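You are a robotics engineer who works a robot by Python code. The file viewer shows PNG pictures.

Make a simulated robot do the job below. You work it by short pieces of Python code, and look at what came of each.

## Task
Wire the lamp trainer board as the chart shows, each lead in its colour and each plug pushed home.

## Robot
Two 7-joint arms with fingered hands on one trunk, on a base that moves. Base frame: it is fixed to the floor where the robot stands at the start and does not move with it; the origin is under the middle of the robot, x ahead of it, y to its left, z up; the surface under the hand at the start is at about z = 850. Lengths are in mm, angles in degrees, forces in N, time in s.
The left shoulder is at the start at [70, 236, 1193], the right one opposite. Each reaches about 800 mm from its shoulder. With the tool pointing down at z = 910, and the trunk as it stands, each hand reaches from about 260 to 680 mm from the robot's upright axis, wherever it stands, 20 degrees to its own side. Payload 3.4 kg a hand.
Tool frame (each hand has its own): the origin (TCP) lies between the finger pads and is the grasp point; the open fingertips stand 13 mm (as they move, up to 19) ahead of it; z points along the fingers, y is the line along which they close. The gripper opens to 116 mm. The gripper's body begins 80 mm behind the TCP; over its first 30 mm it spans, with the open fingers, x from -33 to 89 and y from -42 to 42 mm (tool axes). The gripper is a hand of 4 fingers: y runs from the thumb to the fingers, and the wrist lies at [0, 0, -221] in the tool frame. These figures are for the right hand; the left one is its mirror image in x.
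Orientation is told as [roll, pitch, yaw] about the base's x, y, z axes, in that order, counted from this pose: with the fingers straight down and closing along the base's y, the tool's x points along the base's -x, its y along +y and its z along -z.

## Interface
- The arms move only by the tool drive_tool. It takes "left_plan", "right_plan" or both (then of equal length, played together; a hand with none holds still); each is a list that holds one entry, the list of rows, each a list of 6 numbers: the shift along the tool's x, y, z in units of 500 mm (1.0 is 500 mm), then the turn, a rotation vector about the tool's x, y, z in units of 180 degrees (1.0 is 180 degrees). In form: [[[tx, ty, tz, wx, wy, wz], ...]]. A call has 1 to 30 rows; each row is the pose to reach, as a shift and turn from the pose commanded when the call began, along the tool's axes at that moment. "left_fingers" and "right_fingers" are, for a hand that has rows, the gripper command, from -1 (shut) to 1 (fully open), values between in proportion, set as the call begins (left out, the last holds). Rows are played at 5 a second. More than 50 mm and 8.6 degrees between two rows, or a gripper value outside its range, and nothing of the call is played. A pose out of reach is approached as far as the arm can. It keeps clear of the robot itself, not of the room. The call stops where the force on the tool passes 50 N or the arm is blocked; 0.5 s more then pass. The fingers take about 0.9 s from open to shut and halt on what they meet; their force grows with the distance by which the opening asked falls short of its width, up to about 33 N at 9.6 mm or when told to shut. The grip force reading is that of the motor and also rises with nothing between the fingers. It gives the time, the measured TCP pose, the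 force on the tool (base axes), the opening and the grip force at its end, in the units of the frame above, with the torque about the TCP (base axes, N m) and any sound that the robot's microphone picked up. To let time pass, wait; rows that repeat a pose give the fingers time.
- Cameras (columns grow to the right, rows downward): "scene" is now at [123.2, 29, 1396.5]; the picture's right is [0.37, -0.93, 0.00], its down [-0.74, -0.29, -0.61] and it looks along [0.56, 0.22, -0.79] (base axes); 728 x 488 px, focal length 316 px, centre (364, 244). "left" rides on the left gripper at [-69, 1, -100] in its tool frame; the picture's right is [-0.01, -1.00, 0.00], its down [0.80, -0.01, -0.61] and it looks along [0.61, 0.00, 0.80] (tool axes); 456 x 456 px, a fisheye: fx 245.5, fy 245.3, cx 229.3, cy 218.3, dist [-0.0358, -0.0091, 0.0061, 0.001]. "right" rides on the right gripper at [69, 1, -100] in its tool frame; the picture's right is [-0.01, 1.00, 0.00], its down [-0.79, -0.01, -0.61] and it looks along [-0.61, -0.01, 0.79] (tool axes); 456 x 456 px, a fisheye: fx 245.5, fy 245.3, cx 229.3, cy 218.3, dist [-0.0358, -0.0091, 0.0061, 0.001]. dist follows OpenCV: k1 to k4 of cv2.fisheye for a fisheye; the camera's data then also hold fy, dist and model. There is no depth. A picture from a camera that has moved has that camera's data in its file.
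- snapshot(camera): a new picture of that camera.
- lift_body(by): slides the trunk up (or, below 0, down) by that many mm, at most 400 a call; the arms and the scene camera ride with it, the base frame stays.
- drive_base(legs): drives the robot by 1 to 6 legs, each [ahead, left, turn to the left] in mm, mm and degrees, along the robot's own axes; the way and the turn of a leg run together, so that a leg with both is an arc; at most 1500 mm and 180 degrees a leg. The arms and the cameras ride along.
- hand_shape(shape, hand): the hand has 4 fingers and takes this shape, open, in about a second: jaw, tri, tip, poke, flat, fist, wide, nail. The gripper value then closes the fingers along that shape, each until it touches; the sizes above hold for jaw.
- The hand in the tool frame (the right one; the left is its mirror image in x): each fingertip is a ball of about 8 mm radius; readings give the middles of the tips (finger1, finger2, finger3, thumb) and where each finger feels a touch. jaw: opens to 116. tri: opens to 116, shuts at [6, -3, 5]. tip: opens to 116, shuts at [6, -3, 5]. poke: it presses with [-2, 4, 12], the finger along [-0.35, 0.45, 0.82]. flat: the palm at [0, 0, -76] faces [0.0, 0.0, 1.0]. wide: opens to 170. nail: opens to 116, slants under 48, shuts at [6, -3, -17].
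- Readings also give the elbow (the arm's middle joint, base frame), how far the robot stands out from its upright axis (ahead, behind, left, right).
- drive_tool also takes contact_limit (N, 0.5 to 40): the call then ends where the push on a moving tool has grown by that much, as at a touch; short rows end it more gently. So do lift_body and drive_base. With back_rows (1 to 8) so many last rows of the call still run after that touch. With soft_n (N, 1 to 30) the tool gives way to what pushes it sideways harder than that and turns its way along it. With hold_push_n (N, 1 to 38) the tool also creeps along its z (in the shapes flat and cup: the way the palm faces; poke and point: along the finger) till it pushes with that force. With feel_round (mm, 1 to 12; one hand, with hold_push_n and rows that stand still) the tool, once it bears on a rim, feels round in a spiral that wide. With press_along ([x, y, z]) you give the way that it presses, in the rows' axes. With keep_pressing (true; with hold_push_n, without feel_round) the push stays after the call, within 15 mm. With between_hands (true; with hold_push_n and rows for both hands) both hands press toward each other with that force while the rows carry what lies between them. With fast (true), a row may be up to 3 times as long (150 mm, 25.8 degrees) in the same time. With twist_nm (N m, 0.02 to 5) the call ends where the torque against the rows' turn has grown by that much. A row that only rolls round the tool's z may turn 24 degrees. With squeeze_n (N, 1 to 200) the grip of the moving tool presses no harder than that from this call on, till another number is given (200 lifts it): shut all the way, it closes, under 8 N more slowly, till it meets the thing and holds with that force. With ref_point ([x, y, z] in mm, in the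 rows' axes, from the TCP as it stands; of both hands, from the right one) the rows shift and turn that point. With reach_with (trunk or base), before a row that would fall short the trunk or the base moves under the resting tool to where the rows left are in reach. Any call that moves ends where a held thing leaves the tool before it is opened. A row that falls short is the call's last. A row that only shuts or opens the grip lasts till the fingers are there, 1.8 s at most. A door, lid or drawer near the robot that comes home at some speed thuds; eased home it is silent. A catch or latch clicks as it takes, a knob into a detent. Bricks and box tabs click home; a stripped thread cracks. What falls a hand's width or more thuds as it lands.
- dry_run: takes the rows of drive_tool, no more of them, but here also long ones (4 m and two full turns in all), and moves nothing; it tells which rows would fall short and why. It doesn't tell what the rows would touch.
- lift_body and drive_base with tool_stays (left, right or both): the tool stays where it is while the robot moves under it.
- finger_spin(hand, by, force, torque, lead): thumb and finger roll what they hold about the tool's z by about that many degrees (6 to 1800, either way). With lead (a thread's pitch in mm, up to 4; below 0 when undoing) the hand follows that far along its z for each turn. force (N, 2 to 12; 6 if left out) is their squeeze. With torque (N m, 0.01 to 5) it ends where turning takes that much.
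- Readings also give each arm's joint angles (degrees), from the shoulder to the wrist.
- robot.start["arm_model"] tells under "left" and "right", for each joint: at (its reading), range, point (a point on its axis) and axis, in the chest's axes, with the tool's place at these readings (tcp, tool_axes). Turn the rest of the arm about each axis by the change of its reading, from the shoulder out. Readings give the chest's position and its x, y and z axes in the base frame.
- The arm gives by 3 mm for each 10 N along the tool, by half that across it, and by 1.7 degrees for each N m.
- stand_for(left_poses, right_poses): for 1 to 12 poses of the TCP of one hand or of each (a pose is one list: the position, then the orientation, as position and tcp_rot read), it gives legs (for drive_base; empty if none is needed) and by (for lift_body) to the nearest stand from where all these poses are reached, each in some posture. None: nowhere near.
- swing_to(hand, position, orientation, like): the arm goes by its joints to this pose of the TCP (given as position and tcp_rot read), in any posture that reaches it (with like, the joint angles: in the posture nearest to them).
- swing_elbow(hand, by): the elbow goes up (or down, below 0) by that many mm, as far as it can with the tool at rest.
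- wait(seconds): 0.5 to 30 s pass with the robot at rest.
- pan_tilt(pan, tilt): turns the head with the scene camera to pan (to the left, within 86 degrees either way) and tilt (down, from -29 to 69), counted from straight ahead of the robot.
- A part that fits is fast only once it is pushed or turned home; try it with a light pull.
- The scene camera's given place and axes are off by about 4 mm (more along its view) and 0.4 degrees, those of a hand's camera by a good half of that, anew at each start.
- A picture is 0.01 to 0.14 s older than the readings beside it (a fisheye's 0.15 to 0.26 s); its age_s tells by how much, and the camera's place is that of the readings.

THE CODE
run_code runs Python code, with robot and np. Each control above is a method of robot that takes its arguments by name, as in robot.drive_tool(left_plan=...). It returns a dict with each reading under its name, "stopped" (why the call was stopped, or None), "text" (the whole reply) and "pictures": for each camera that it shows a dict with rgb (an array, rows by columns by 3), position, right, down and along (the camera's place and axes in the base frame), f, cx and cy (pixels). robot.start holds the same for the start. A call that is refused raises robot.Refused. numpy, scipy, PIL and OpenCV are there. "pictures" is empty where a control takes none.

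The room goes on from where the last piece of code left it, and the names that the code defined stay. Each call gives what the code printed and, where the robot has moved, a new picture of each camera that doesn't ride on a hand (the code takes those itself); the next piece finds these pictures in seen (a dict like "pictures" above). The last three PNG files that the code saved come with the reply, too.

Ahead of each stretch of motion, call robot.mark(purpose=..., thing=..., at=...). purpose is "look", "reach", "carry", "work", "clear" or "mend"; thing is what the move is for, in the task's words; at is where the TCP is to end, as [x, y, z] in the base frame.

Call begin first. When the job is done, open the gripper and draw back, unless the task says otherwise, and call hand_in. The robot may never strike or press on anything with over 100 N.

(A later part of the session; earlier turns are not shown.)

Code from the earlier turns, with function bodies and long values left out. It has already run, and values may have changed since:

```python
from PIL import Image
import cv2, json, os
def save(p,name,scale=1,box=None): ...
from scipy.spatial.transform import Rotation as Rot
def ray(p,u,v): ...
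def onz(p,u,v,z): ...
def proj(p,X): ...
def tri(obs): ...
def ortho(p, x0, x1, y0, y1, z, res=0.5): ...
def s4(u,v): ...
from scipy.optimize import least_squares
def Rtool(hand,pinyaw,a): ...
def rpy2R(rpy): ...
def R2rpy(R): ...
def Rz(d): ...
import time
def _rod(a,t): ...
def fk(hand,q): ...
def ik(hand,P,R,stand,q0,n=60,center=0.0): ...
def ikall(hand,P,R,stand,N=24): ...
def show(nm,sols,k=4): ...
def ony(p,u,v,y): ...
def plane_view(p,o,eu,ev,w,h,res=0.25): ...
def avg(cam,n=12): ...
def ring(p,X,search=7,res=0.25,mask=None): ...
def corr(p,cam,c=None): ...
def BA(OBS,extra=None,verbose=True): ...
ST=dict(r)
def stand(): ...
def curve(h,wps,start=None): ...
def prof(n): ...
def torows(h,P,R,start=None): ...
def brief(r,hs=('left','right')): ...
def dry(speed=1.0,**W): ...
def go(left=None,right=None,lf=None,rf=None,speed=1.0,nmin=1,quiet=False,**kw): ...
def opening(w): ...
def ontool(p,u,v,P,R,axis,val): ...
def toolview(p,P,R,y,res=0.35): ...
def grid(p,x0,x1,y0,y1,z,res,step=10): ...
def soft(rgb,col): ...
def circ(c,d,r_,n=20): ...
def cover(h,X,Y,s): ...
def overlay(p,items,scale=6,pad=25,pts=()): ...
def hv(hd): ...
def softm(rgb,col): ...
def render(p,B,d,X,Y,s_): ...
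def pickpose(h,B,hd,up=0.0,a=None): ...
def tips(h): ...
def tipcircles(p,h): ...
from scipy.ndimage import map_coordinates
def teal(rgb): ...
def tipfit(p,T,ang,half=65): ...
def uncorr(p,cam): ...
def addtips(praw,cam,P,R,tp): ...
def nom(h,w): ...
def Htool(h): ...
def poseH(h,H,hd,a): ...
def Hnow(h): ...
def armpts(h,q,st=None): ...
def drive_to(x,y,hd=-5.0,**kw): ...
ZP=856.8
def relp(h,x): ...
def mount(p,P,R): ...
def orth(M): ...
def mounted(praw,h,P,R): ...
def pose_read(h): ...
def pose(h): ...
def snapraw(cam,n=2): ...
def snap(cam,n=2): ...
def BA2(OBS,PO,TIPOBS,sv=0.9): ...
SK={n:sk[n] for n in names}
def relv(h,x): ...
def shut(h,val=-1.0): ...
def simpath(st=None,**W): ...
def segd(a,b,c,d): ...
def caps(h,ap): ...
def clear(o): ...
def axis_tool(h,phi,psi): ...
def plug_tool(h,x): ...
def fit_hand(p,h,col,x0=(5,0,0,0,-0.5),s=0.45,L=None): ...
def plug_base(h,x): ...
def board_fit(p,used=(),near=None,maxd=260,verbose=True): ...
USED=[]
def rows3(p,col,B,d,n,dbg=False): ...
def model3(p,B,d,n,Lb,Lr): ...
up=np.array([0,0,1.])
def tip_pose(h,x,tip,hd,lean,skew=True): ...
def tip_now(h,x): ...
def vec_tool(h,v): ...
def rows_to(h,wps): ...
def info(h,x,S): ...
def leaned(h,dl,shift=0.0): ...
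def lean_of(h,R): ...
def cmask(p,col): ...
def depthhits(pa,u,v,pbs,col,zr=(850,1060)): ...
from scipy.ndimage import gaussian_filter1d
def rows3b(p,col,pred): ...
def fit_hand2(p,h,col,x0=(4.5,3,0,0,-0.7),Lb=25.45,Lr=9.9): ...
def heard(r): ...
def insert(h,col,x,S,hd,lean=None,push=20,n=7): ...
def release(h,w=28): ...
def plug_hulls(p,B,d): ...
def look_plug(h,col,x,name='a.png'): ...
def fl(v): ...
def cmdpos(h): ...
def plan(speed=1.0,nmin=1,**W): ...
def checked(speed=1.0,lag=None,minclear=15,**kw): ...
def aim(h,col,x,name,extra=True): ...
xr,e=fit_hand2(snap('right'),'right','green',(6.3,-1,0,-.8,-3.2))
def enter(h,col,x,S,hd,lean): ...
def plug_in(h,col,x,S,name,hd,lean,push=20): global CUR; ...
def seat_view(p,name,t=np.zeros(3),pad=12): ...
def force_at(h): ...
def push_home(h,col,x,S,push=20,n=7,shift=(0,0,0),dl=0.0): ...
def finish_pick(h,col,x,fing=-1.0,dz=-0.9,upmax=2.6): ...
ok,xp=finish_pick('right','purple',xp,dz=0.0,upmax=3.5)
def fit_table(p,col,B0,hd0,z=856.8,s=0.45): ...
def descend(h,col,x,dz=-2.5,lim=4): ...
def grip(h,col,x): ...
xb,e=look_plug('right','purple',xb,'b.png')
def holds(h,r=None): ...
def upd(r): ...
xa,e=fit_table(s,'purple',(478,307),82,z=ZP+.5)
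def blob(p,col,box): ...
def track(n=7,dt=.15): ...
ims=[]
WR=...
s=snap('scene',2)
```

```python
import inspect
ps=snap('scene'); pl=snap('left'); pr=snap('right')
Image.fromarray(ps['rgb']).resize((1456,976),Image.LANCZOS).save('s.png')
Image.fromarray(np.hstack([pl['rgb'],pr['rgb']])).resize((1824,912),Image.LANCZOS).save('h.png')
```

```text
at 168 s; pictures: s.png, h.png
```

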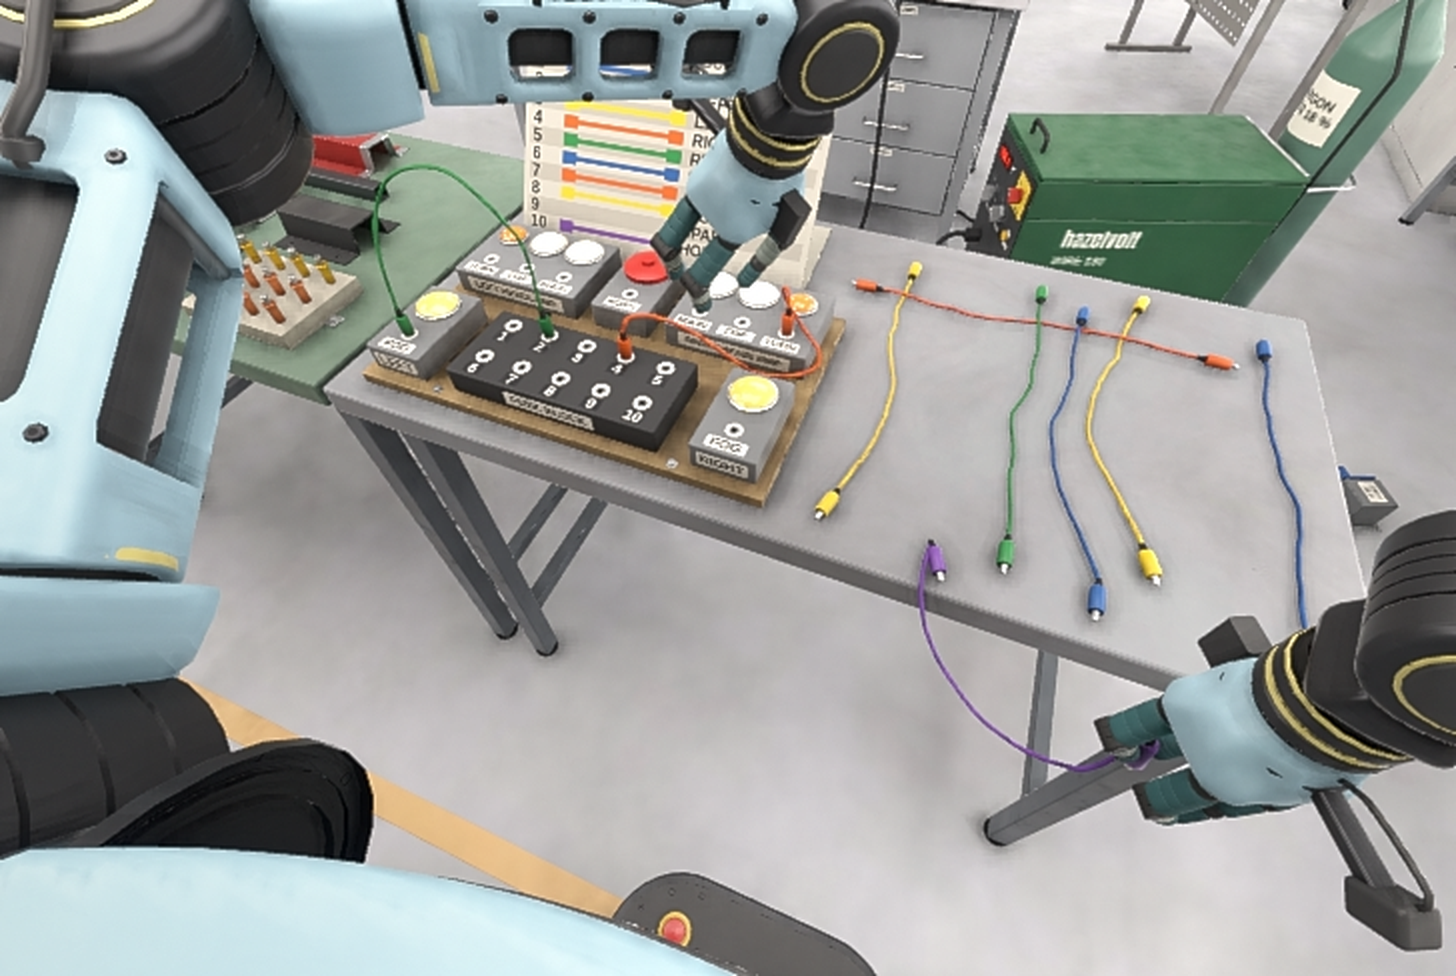

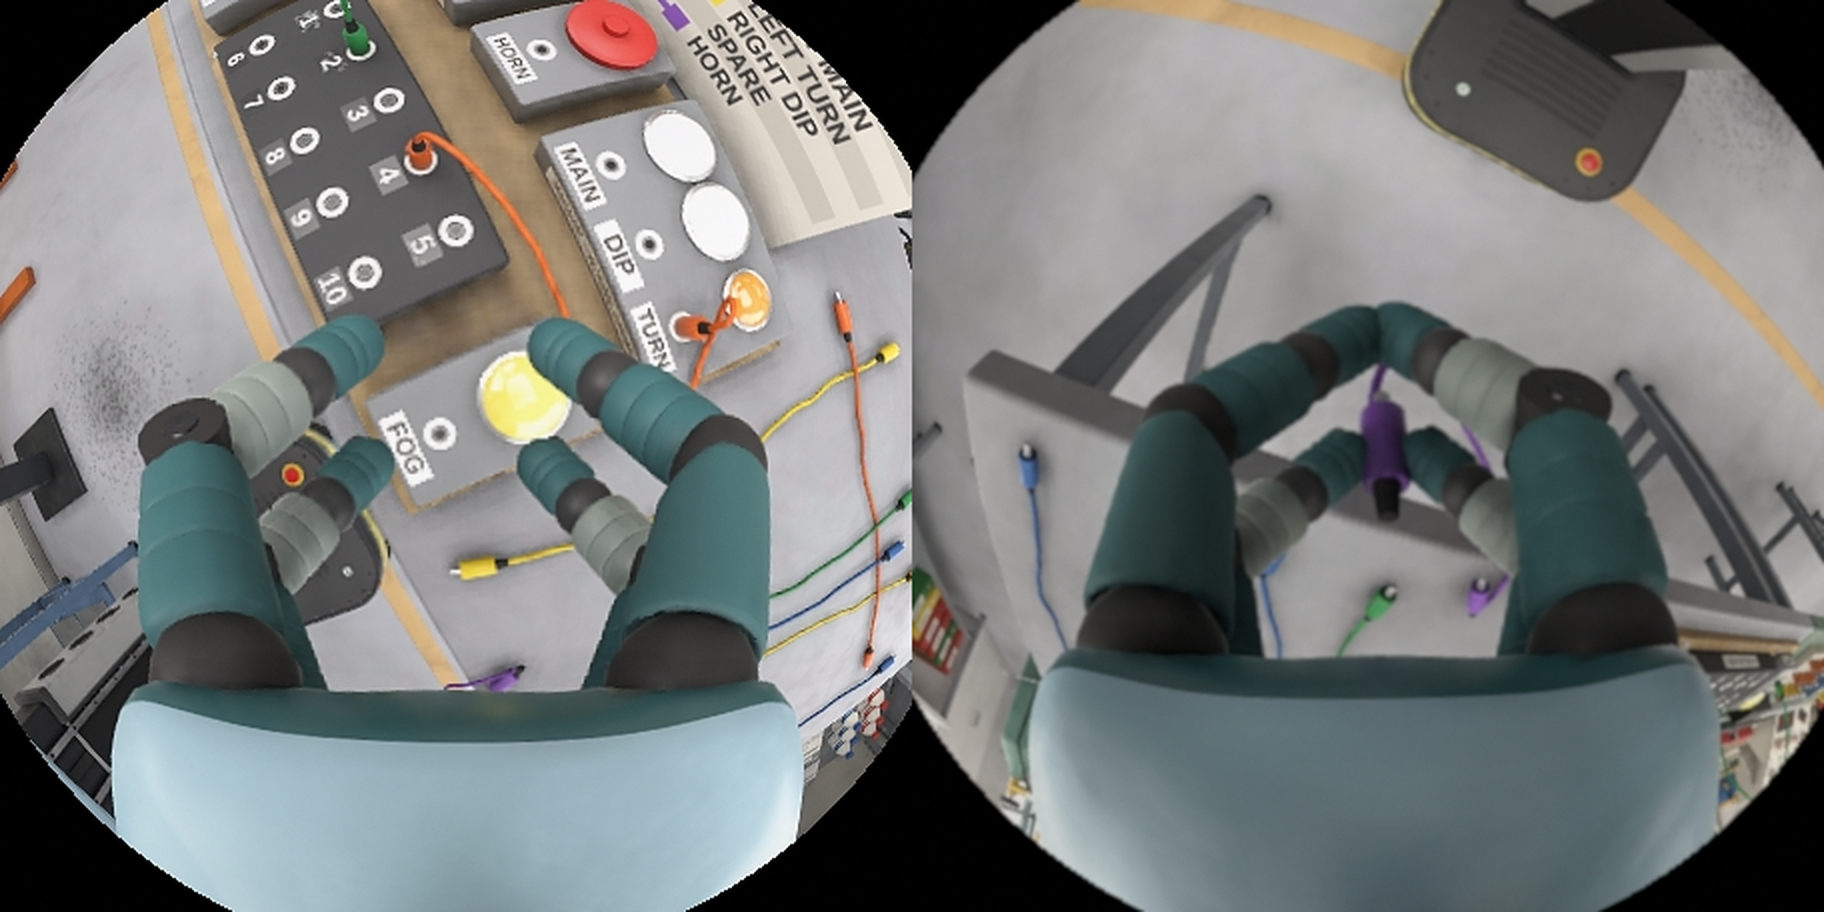

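```python
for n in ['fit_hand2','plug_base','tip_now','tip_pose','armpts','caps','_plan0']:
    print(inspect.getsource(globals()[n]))
print(stand(), ST['right_joint angles'], ST['left_joint angles'])
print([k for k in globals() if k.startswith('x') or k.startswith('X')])
```

```text
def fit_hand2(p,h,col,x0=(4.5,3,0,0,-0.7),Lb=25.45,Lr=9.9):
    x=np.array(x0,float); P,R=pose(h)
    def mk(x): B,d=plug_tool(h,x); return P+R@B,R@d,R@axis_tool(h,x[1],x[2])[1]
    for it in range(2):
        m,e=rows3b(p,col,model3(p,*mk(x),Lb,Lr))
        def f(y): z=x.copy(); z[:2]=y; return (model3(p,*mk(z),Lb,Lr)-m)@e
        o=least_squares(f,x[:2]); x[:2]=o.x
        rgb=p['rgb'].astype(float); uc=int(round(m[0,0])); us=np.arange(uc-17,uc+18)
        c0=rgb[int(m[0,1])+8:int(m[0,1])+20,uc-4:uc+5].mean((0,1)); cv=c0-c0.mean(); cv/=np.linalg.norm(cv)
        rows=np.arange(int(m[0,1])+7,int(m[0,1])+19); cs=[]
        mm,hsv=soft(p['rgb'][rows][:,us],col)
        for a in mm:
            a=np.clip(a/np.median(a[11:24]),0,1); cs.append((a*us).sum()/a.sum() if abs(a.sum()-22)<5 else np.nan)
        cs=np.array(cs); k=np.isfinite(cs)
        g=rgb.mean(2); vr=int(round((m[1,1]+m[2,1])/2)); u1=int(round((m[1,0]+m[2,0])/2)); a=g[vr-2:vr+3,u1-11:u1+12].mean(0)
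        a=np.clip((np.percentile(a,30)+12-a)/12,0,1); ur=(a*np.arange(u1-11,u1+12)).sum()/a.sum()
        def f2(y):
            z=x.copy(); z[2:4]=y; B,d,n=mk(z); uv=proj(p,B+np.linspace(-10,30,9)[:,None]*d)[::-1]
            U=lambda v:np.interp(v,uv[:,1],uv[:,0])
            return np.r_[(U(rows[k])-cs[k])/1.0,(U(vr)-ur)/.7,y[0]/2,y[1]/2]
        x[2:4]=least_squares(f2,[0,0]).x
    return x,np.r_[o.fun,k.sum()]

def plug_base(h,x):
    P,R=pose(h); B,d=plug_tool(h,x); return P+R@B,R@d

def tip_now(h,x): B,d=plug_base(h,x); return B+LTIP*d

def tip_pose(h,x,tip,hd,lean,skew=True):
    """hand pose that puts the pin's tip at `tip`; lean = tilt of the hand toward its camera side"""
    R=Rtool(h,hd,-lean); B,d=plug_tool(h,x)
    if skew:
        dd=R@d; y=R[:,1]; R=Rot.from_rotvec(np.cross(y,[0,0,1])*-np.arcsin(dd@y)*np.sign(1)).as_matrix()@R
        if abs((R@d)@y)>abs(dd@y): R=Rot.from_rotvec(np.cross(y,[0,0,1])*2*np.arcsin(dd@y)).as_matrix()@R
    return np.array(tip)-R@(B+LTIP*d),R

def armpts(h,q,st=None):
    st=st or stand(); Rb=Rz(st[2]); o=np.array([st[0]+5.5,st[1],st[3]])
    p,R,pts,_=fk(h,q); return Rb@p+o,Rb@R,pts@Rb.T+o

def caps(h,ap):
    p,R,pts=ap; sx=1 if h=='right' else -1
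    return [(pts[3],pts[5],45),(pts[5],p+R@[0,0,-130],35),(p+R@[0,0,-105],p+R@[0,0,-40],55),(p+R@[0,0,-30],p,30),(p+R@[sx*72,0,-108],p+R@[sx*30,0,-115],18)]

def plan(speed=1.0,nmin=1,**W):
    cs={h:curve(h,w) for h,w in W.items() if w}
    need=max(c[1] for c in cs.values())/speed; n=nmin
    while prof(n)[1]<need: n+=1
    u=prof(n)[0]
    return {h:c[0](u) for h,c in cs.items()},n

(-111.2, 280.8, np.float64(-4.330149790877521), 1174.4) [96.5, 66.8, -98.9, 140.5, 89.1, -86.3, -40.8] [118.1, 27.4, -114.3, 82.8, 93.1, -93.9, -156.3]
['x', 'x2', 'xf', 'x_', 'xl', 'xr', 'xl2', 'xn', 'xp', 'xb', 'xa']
at 168 s; pictures: none, as the robot has not moved
```

```python
print(xr,xp,xb,xa)
qr=np.array(ST['right_joint angles'],float)
x0=np.array([8.5,-2,0,0,0.])
def chain(h,q,poses,st,steps=10):
    """follow poses by small steps from q"""
    P0,R0,_=armpts(h,q,st); out=[]
    for nm,(P,R) in poses:
        rv=Rot.from_matrix(R@R0.T).as_rotvec(); em=0; mm=99
        for u in np.linspace(0,1,steps+1)[1:]:
            q,e,m,el=ik(h,P0+(P-P0)*u,Rot.from_rotvec(rv*u).as_matrix()@R0,st,q,n=20,center=.05); em=max(em,e); mm=min(mm,m)
        print('  %-8s err %.1f (max %.1f) margin %.0f (min %.0f)'%(nm,e,em,m,mm),np.round(q),'elbow',np.round(el)); P0,R0=P,R
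    return q
for st in [(172,440,-5,1174),(172,470,-5,1174),(176,520,-5,1174)]:
    print(st)
    chain('right',qr,[('up',poseH('right',[st[0]+340,st[1]-200,1100],225,0)),('10',poseH('right',SK['10']+[0,0,20],245,-15)),('up',poseH('right',[450,450,1020],235,0)),('preA',pickpose('right',[388,207],200,60,60)),('A',pickpose('right',[388,207],200)),('lift',poseH('right',[450,330,1020],225,10)),('H',poseH('right',SK['H']+[0,0,20],225,-15))],st)
```

```text
[ 6.6  0.8  0.3 -0.8 -3.2] [ 656.9   47.9 -101.5] [515.6  96.2  42.7] [477.7 307.   80.9]
(172, 440, -5, 1174)
  up       err 0.0 (max 0.0) margin 13 (min 4) [ 116.   58.  -87.  126.  117. -102.  -69.] elbow [ 355.  -32. 1251.]
  10       err 0.0 (max 0.0) margin 21 (min 10) [  95.    7. -100.  123.   77.  -69.  -41.] elbow [ 497.  170. 1191.]
  up       err 0.0 (max 0.0) margin 21 (min 20) [108.  15. -88. 123. 108. -86. -43.] elbow [ 477.  132. 1259.]
  preA     err 0.0 (max 0.0) margin 7 (min 7) [  94.   40. -118.  114.  126. -108.  -43.] elbow [ 435.   21. 1176.]
  A        err 0.0 (max 0.0) margin 2 (min 2) [  80.   30. -121.   95.  125. -113.  -50.] elbow [ 456.   62. 1118.]
  lift     err 0.0 (max 0.0) margin 13 (min 5) [113.  36. -95. 131. 117. -92. -46.] elbow [ 432.   42. 1265.]
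  H        err 0.0 (max 0.0) margin 10 (min 10) [ 89. -13. -97.  73.  82. -72. -52.] elbow [ 490.  266. 1166.]
(172, 470, -5, 1174)
  up       err 0.0 (max 0.0) margin 13 (min 4) [ 116.   58.  -87.  126.  117. -102.  -69.] elbow [ 355.   -2. 1251.]
  10       err 0.0 (max 0.0) margin 15 (min 8) [  94.   13. -101.  129.   76.  -70.  -42.] elbow [ 492.  168. 1188.]
  up       err 0.0 (max 0.0) margin 16 (min 14) [108.  22. -89. 128. 108. -86. -45.] elbow [ 467.  131. 1258.]
  preA     err 0.0 (max 0.0) margin 5 (min 5) [  95.   45. -120.  115.  123. -110.  -47.] elbow [ 418.   33. 1180.]
  A        err 0.0 (max 0.0) margin 2 (min 2) [  82.   34. -123.   96.  122. -113.  -53.] elbow [ 446.   74. 1125.]
  lift     err 0.0 (max 0.0) margin 9 (min 4) [114.  43. -96. 135. 116. -93. -50.] elbow [ 410.   45. 1260.]
  H        err 0.0 (max 0.0) margin 16 (min 13) [ 90.  -7. -97.  80.  82. -71. -51.] elbow [ 496.  265. 1170.]
(176, 520, -5, 1174)
  up       err 0.0 (max 0.0) margin 13 (min 4) [ 116.   58.  -87.  126.  117. -102.  -69.] elbow [ 359.   48. 1251.]
  10       err 0.0 (max 0.0) margin 6 (min 4) [  93.   25. -101.  138.   74.  -71.  -45.] elbow [ 478.  164. 1180.]
  up       err 0.0 (max 0.0) margin 8 (min 6) [108.  34. -89. 136. 109. -87. -49.] elbow [ 446.  130. 1251.]
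  preA     err 0.0 (max 0.0) margin 1 (min 1) [  98.   54. -123.  116.  117. -114.  -53.] elbow [ 389.   55. 1183.]
  A        err 0.0 (max 0.0) margin 0 (min 0) [  84.   42. -125.   98.  117. -115.  -58.] elbow [ 430.   95. 1134.]
  lift     err 0.0 (max 0.0) margin 5 (min 2) [115.  56. -98. 139. 115. -97. -58.] elbow [ 371.   54. 1247.]
  H        err 0.0 (max 0.0) margin 27 (min 8) [ 91.   4. -98.  92.  81. -71. -49.] elbow [ 503.  264. 1173.]
at 168 s; pictures: none, as the robot has not moved
```

```python
robot.mark(purpose="carry", thing="purple plug to fuse socket 10", at=[440,510,960])
r=checked(right=[poseH('right',[250,100,1095],228,0)],left=[poseH('left',[320,640,1120],60,25)])
holds('right')
ps=snap('scene'); save(ps,'s.png',2)
```

```text
left [328.0, 652.8, 1132.8] [-0.2, -24.7, 60.0] F [-0.4, 0.5, 0.0] w 34.3 g 0.1 q [140.0, 76.0, -114.0, 119.0, 86.0, -112.0, -171.0]
right [235.7, 88.4, 1101.4] [0.0, -0.3, 48.2] F [-0.4, -0.6, 0.6] w 0.0 g 32.8 q [111.0, 54.0, -83.0, 123.0, 114.0, -103.0, -70.0]
t 170.5 stopped None chest [-107.2, 282.9, 1174.4] ['right_touch: [-, [-18.3, 10.0, 4.0], [-18.5, -3.6, 2.6], -]', "left joints allow a turn about the tool's z of: [0.0, -340.0]", "right joints allow a turn about the tool's z of: [250.0, -100.0]"]
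right holds: half gap 6.8, offset -0.6
at 170 s; pictures: scene, s.png
```

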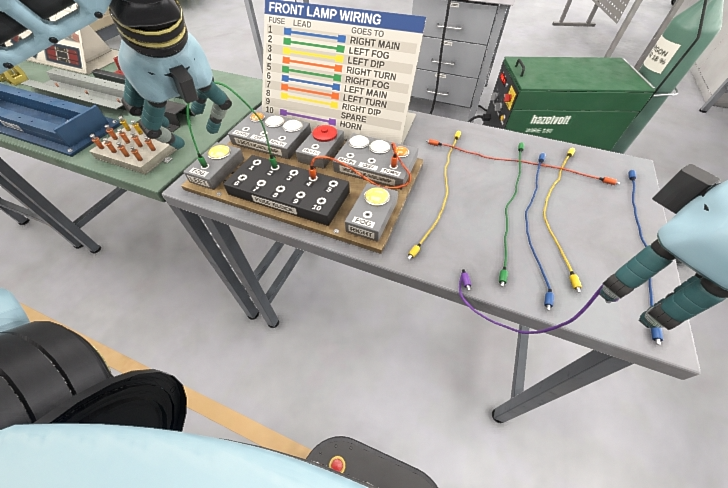

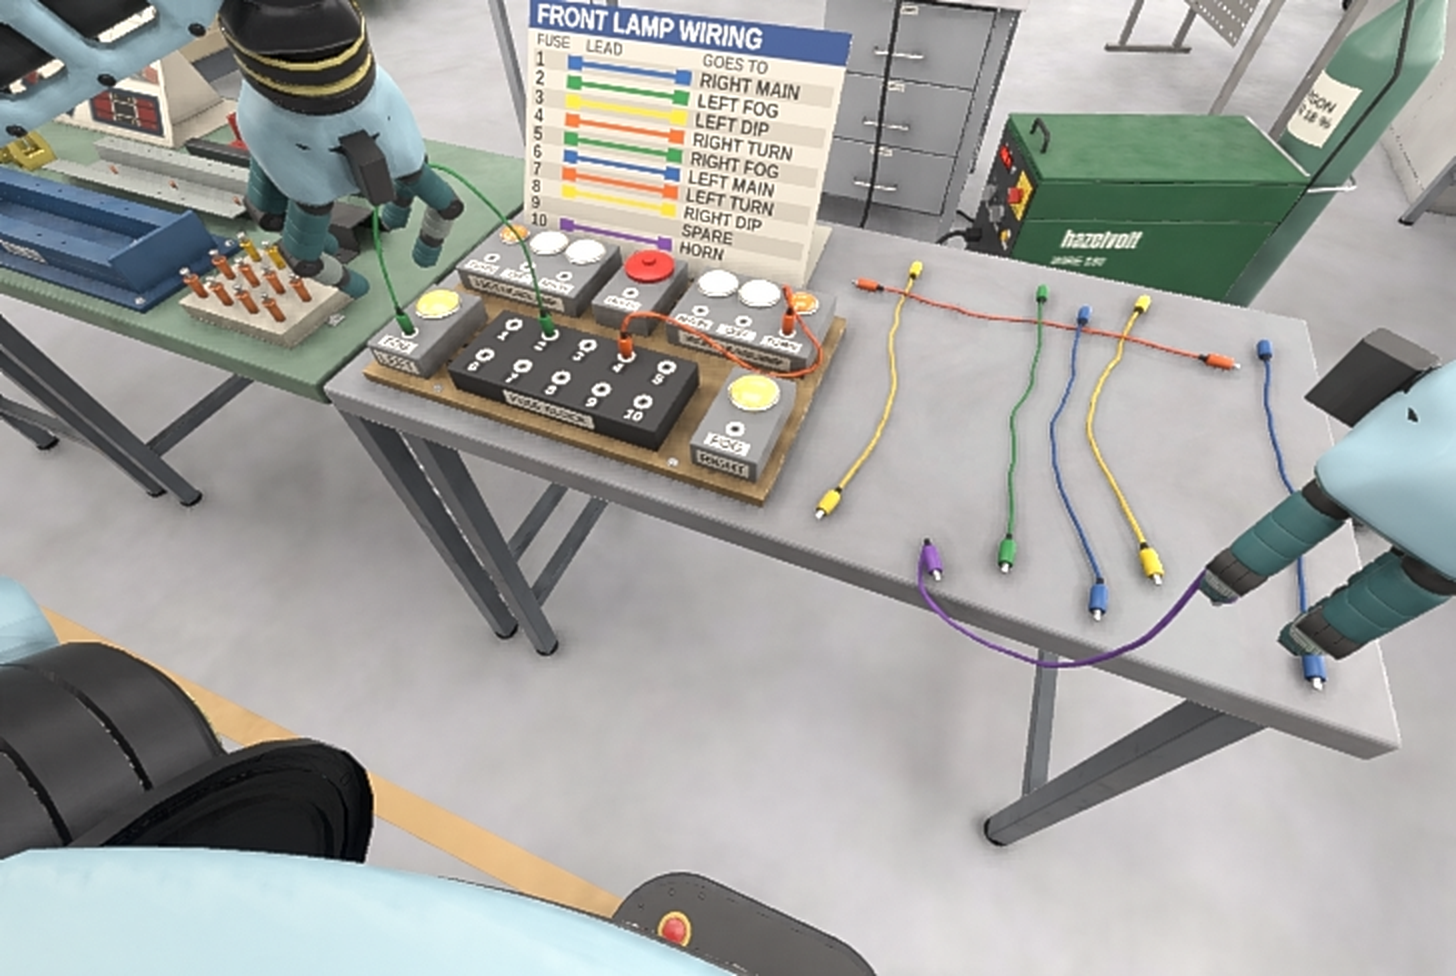

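```python
r=drive_to(172,450,-5)
holds('right'); print(pose('right')[0],pose('left')[0])
ps=snap('scene'); save(ps,'s.png',2); pr=snap('right'); save(pr,'h.png',2)
```

```text
stand [ 173.2  448.7   -4.2 1172.9] None
right holds: half gap 7.1, offset 0.3
[ 522.7  253.3 1099.9] [ 613.   820.  1130.8]
at 173 s; pictures: scene, s.png, h.png
```

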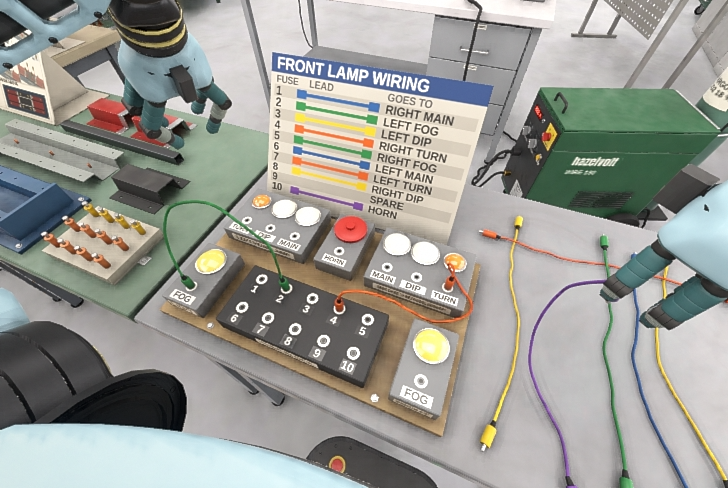

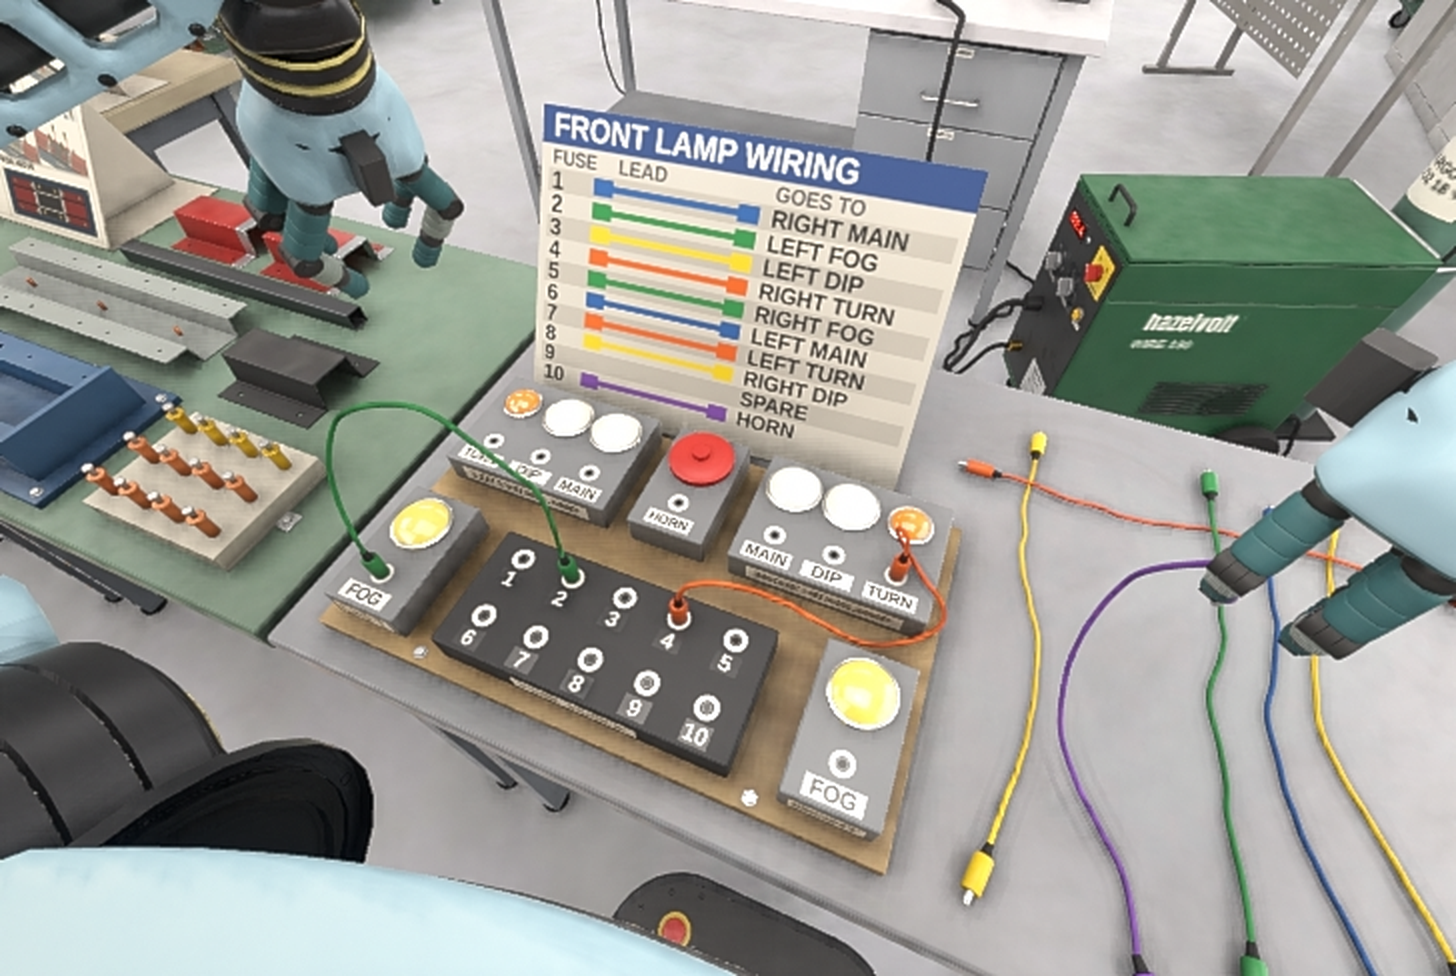

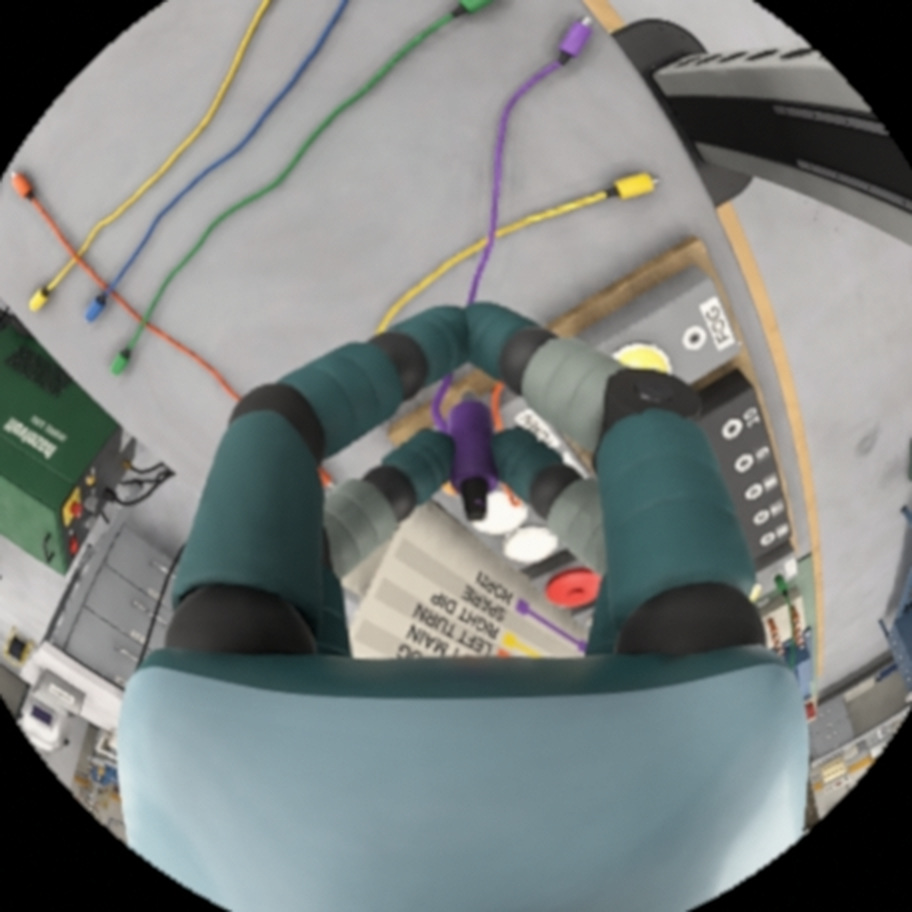

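```python
pr=snap('right',4)
try:
    x,e=fit_hand2(pr,'right','purple',(8.5,-2,0,0,0)); print(x,e)
except Exception as ex:
    print('fail',ex); x=np.array([8.5,-2,0,0,0.])
Image.fromarray(overlay(pr,[plug_base('right',x)],pad=25)).save('a.png')
print(ST['right_touch'],ST['right_fingertips'])
xa,e=fit_table(pr,'purple',(388,210),200,z=ZP); print(xa,e)
```

```text
[  9.4 -12.1  -4.2   2.4   0. ] [ 0.8 -3.8  2.9 12. ]
[None, [-19.1, 10.2, 4.0], [-19.5, -4.0, 3.1], None] [[19.7, 5.4, 5.8], [-18.7, 13.8, 4.3], [-18.6, -8.9, 3.9], [17.6, -3.0, 4.1]]
[383.4 207.4 202.1] 0.1024937798186695
at 173 s; pictures: a.png
```

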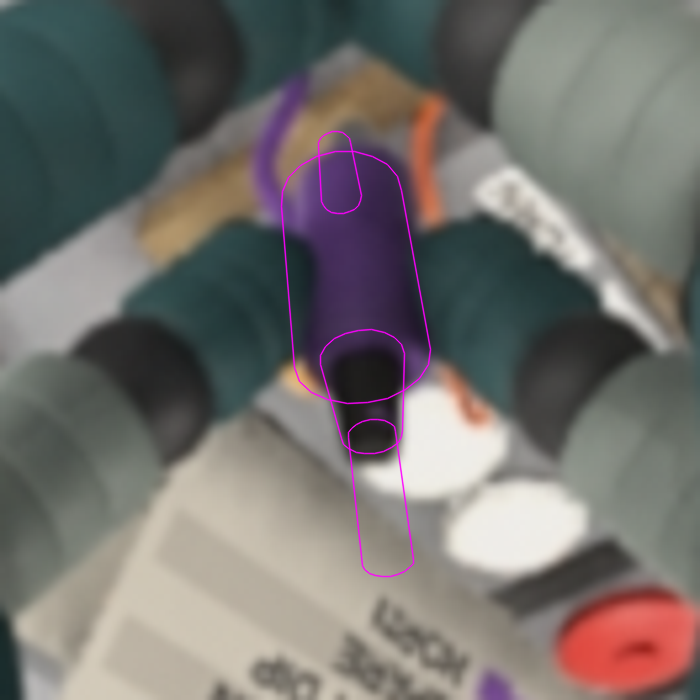

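```python
c=pr['rgb'][185:275,205:270]
im=cv2.resize(c,None,fx=11,fy=11,interpolation=cv2.INTER_CUBIC)
im=(255*(im/255.)**0.7).astype(np.uint8)
for v in range(190,275,5): cv2.putText(im,str(v),(0,int((v-185+.5)*11)+4),0,.4,(255,0,0),1); cv2.line(im,(28,int((v-185+.5)*11)),(40,int((v-185+.5)*11)),(255,0,0),1)
for u in range(210,270,5): cv2.putText(im,str(u),(int((u-205+.5)*11)-12,12),0,.4,(255,0,0),1); cv2.line(im,(int((u-205+.5)*11),14),(int((u-205+.5)*11),26),(255,0,0),1)
Image.fromarray(im).save('a.png')
```

```text
at 173 s; pictures: a.png
```

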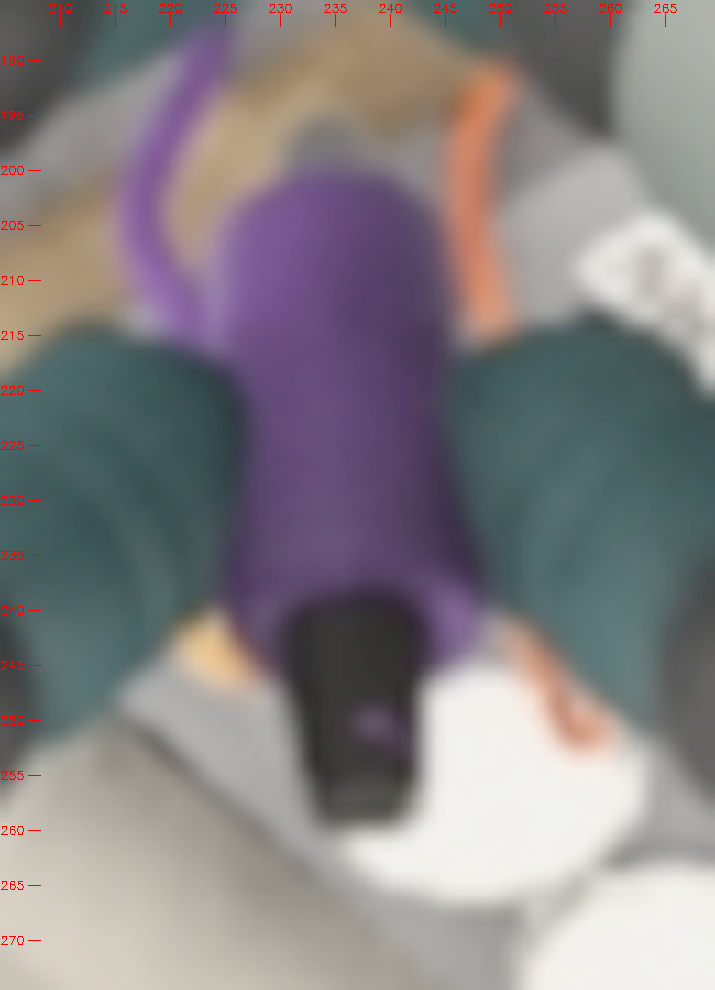

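```python
def fit_manual(p,h,vs,us,x0=(8.5,-2,0,0,0),wdn=1.0):
    P,R=pose(h)
    def f(x):
        B,d=plug_tool(h,x); B=P+R@B; d=R@d; n=R@axis_tool(h,x[1],x[2])[1]
        H=plug_hulls(p,B,d)
        uv=proj(p,np.array([B+25.45*d+7*n,B+4.3*n]))
        end=proj(p,circ(B-10*d,d,3.0))[:,1].max(); pin=proj(p,circ(B+35.5*d,d,1.6))[:,1].min()
        ax=proj(p,B+np.linspace(-12,36,13)[:,None]*d)[::-1]
        o=[uv[0,1]-vs[0],uv[1,1]-vs[1],(end-vs[2])*.7]+([(pin-vs[3])*.5] if len(vs)>3 else [])
        return np.r_[o,[np.interp(v,ax[:,1],ax[:,0])-u for v,u in us],x[4]/wdn*.5]
    o=least_squares(f,np.array(x0,float)); return o.x,o.fun
xr,e=fit_manual(pr,'right',(200.0,237.8,260.0,195.5),[(198,234.2),(210,235.1),(240,236.5),(256,237.5)])
print(xr,e)
for w in (.2,3): print(fit_manual(pr,'right',(200.0,237.8,260.0,195.5),[(198,234.2),(210,235.1),(240,236.5),(256,237.5)],wdn=w))
Image.fromarray(overlay(pr,[plug_base('right',xr)],pad=25)).save('a.png')
```

```text
[ 9.7 -5.7 -1.2  3.4 -0.3] [ 0.1 -0.4  0.5 -0.2  0.1 -0.1  0.1 -0.  -0.1]
(array([ 9.9, -5.9, -1.2,  3.4, -0. ]), array([ 0.1, -0.4,  0.5, -0.2,  0.1, -0.1,  0.1, -0. , -0. ]))
(array([ 8.8, -5. , -1.2,  3.5, -1.4]), array([ 0.2, -0.3,  0.3, -0.2,  0.1, -0.1,  0.1, -0. , -0.2]))
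at 173 s; pictures: a.png
```

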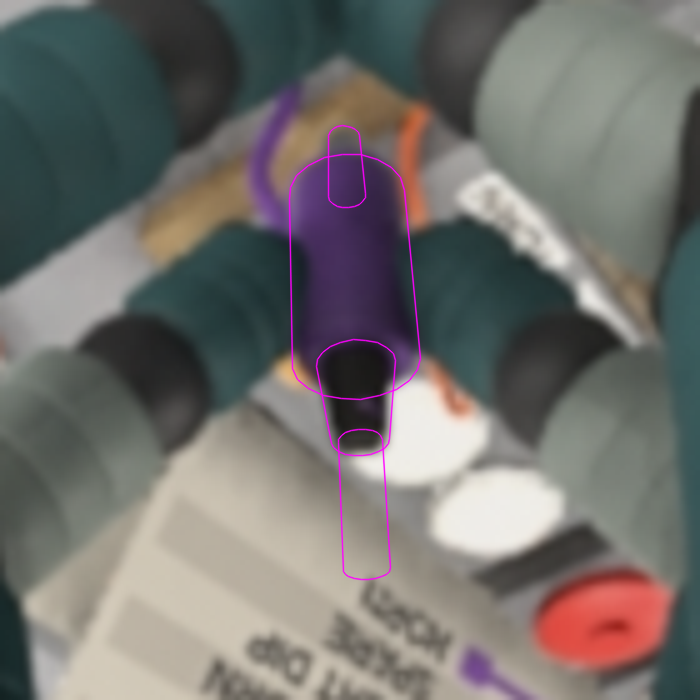

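```python
hd,lean=255,10
W=[poseH('right',[490,420,1040],242,-4),tip_pose('right',xr,SK['10']+[0,-4,35],hd,lean),tip_pose('right',xr,SK['10']+[0,0,9],hd,lean)]
robot.mark(purpose="carry", thing="purple plug to fuse socket 10", at=fl(W[-1][0]))
r=checked(right=W); holds('right')
pr=snap('right',4); ps=snap('scene'); t,obs=board_fit(pr,USED); S=SK['10']+t
print(tip_now('right',xr)-S)
Image.fromarray(np.hstack([overlay(pr,[plug_base('right',xr)],pad=25,pts=[circ(S,up,10,30)]),overlay(ps,[plug_base('right',xr)],pad=25,pts=[circ(S,up,10,30)])])).save('a.png'); save(pr,'h.png',2)
```

```text
right [442.7, 511.0, 936.2] [1.1, -10.0, 74.7] F [-0.6, 1.1, -0.7] w 0.0 g 33.3 q [97.0, 8.0, -98.0, 121.0, 88.0, -72.0, -56.0]
t 175.8 stopped None chest [178.6, 448.4, 1170.2] ['right_touch: [-, [-18.9, 10.1, 3.9], [-19.6, -4.1, 3.6], -]', "right joints allow a turn about the tool's z of: [230.0, -110.0]"]
right holds: half gap 7.1, offset 0.2
board shift [-0.2  0.6 -0. ] [('8', 0.84, [0.0, 0.2]), ('RF', 0.87, [-0.1, -0.0]), ('RM', 0.85, [0.1, -0.1]), ('RD', 0.87, [0.1, -0.1])]
[-3.6  1.6  9.8]
at 176 s; pictures: scene, a.png, h.png
```

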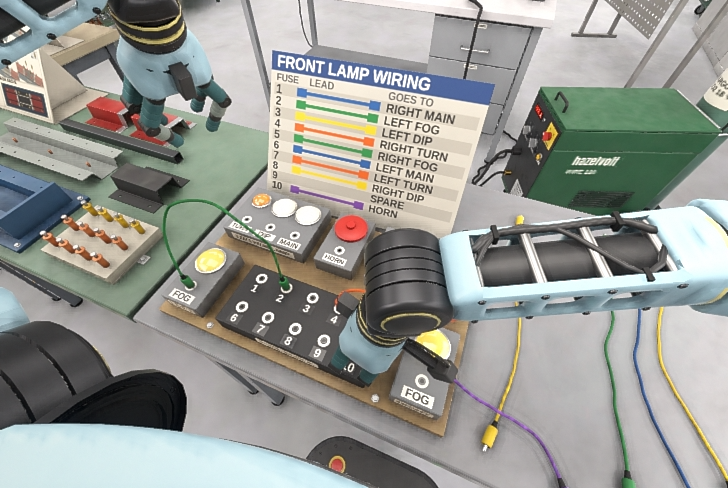

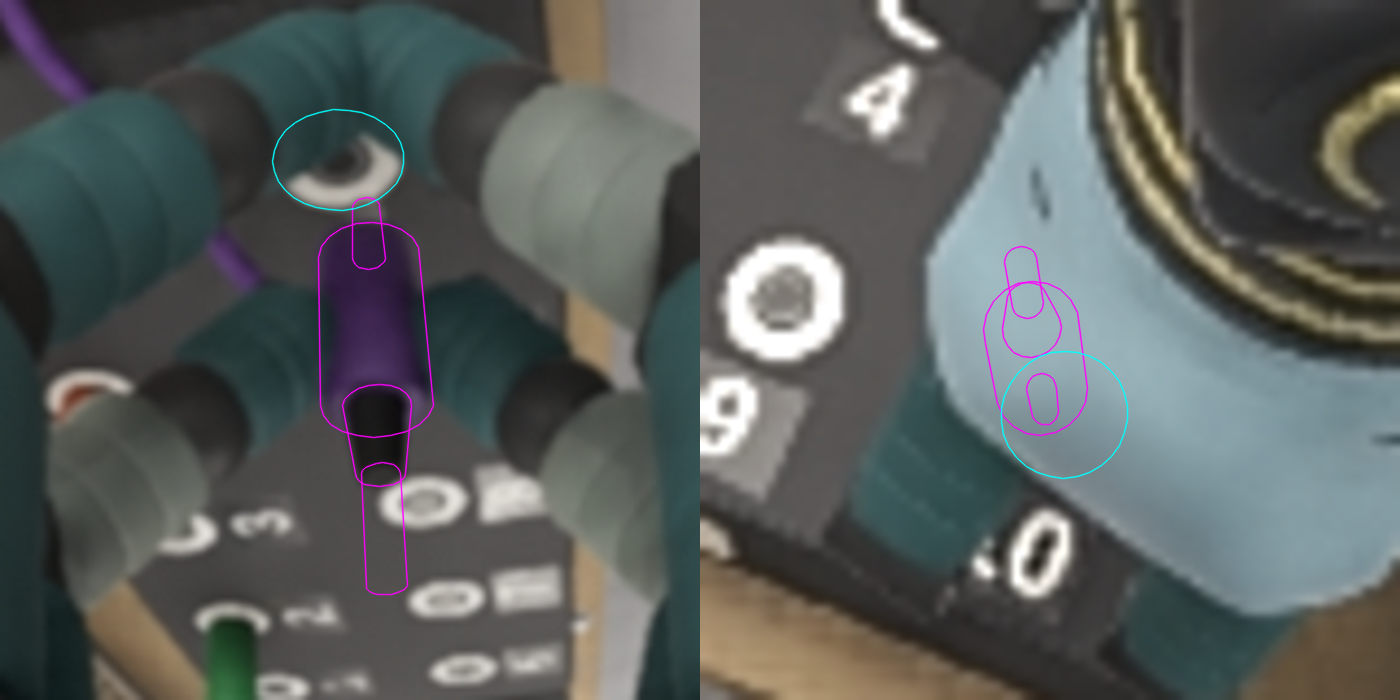

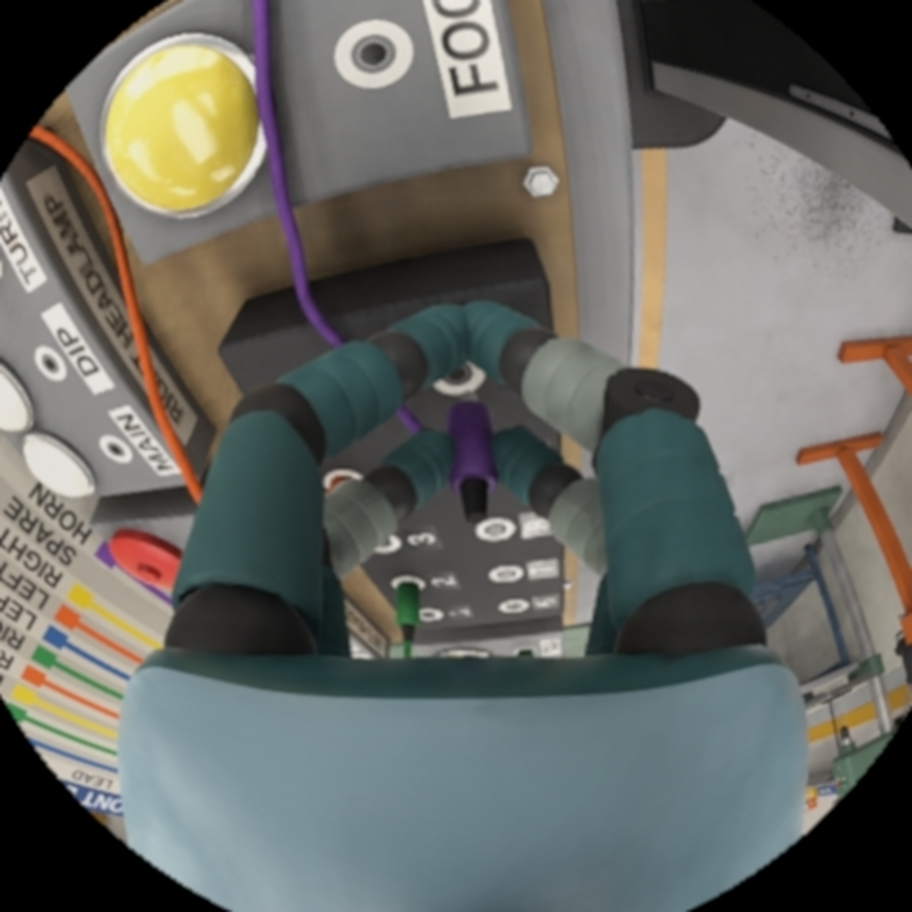

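```python
_fit_hand2=fit_hand2
def fit_kink(p,h,col,x0=(4.5,3,0,0,-0.7),Lb=25.45):
    x=np.array(x0,float); P,R=pose(h); f_=p['rgb'].astype(np.float32)
    def mk(x): B,d=plug_tool(h,x); return P+R@B,R@d,R@axis_tool(h,x[1],x[2])[1]
    def mod(x):
        B,d,n=mk(x); return proj(p,np.array([B+Lb*d+7*n,B+4.3*n,B-10*d-3*n]))
    for it in range(2):
        pred=mod(x); a=pred[0]; e=pred[2]-pred[0]; L=np.linalg.norm(e); e/=L; w=np.array([-e[1],e[0]]); ts=np.arange(-12,L+12,.1)
        pr_=np.mean([np.stack([map_coordinates(f_[...,k],[(a+ts[:,None]*e+o*w)[:,1],(a+ts[:,None]*e+o*w)[:,0]],order=3) for k in range(3)],1) for o in (-1.5,-.5,.5,1.5)],0)
        c0=pr_[(ts>10)&(ts<28)].mean(0); cv=c0-c0.mean(); cv/=np.linalg.norm(cv)
        gc=gaussian_filter1d(pr_@cv,10,order=1); gi=gaussian_filter1d(np.sqrt(pr_.mean(1).clip(1)),10,order=1); out=[]
        for q,g,win in zip(pred,(gc,-gc,gi),(6,5,5)):
            t0=(q-a)@e; k=np.where(np.abs(ts-t0)<win)[0]; i=k[np.argmax(g[k])]; kk=np.arange(i-22,i+23); ww=np.clip(g[kk]-.4*g[i],0,None); out.append((ts[kk]*ww).sum()/ww.sum())
        m=a+np.array(out)[:,None]*e
        def f(y): z=x.copy(); z[:2]=y; return (mod(z)-m)@e*[1,1,.6]
        o=least_squares(f,x[:2]); x[:2]=o.x
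    return x,o.fun
print(fit_kink(pr,'right','purple',xr))
print(cmdpos('right'),pose('right')[0],W[-1][0])
```

```text
(array([10.1, -5.4, -1.2,  3.4, -0.3]), array([ 0.,  0., -0.]))
[446.4 510.2 936.4] [442.8 511.  936.2] [446.6 508.8 935.4]
at 176 s; pictures: scene
```

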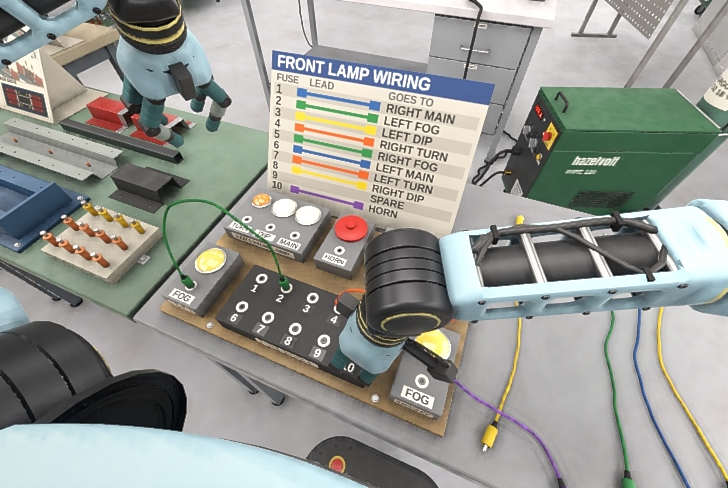

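```python
fit_hand2=fit_kink
xr=fit_kink(pr,'right','purple',xr)[0]
robot.mark(purpose="work", thing="purple plug into fuse socket 10", at=fl(tip_pose('right',xr,S-[0,0,10],hd,lean)[0]))
r=upd(robot.drive_tool(right_plan=rows_to('right',[tip_pose('right',xr,S+[0,0,z],hd,lean) for z in (6.5,4,3)]),contact_limit=6))
xr,S=aim('right','purple',xr,'10'); print(cmdpos('right')-pose('right')[0], ST['right_wrist_force'])
```

```text
board shift [ 1.1  0.1 -0.7] [('3', 0.87, [-0.4, 0.2]), ('8', 0.85, [-0.2, 0.6]), ('RF', 0.85, [0.4, 0.1]), ('RM', 0.85, [-0.1, -0.2]), ('RD', 0.88, [-0.1, -0.3])]
[ 9.7 -7.4 -1.2  3.4 -0.3] [-0.2 -1.4  2.5] tip-socket [1.1 0.3 4.5] axis [0.002, 0.006, -1.0]
[ 1.1  0.3 -1.5] [0.0, 0.0, -0.4]
at 177 s; pictures: scene, a.png, h.png
```

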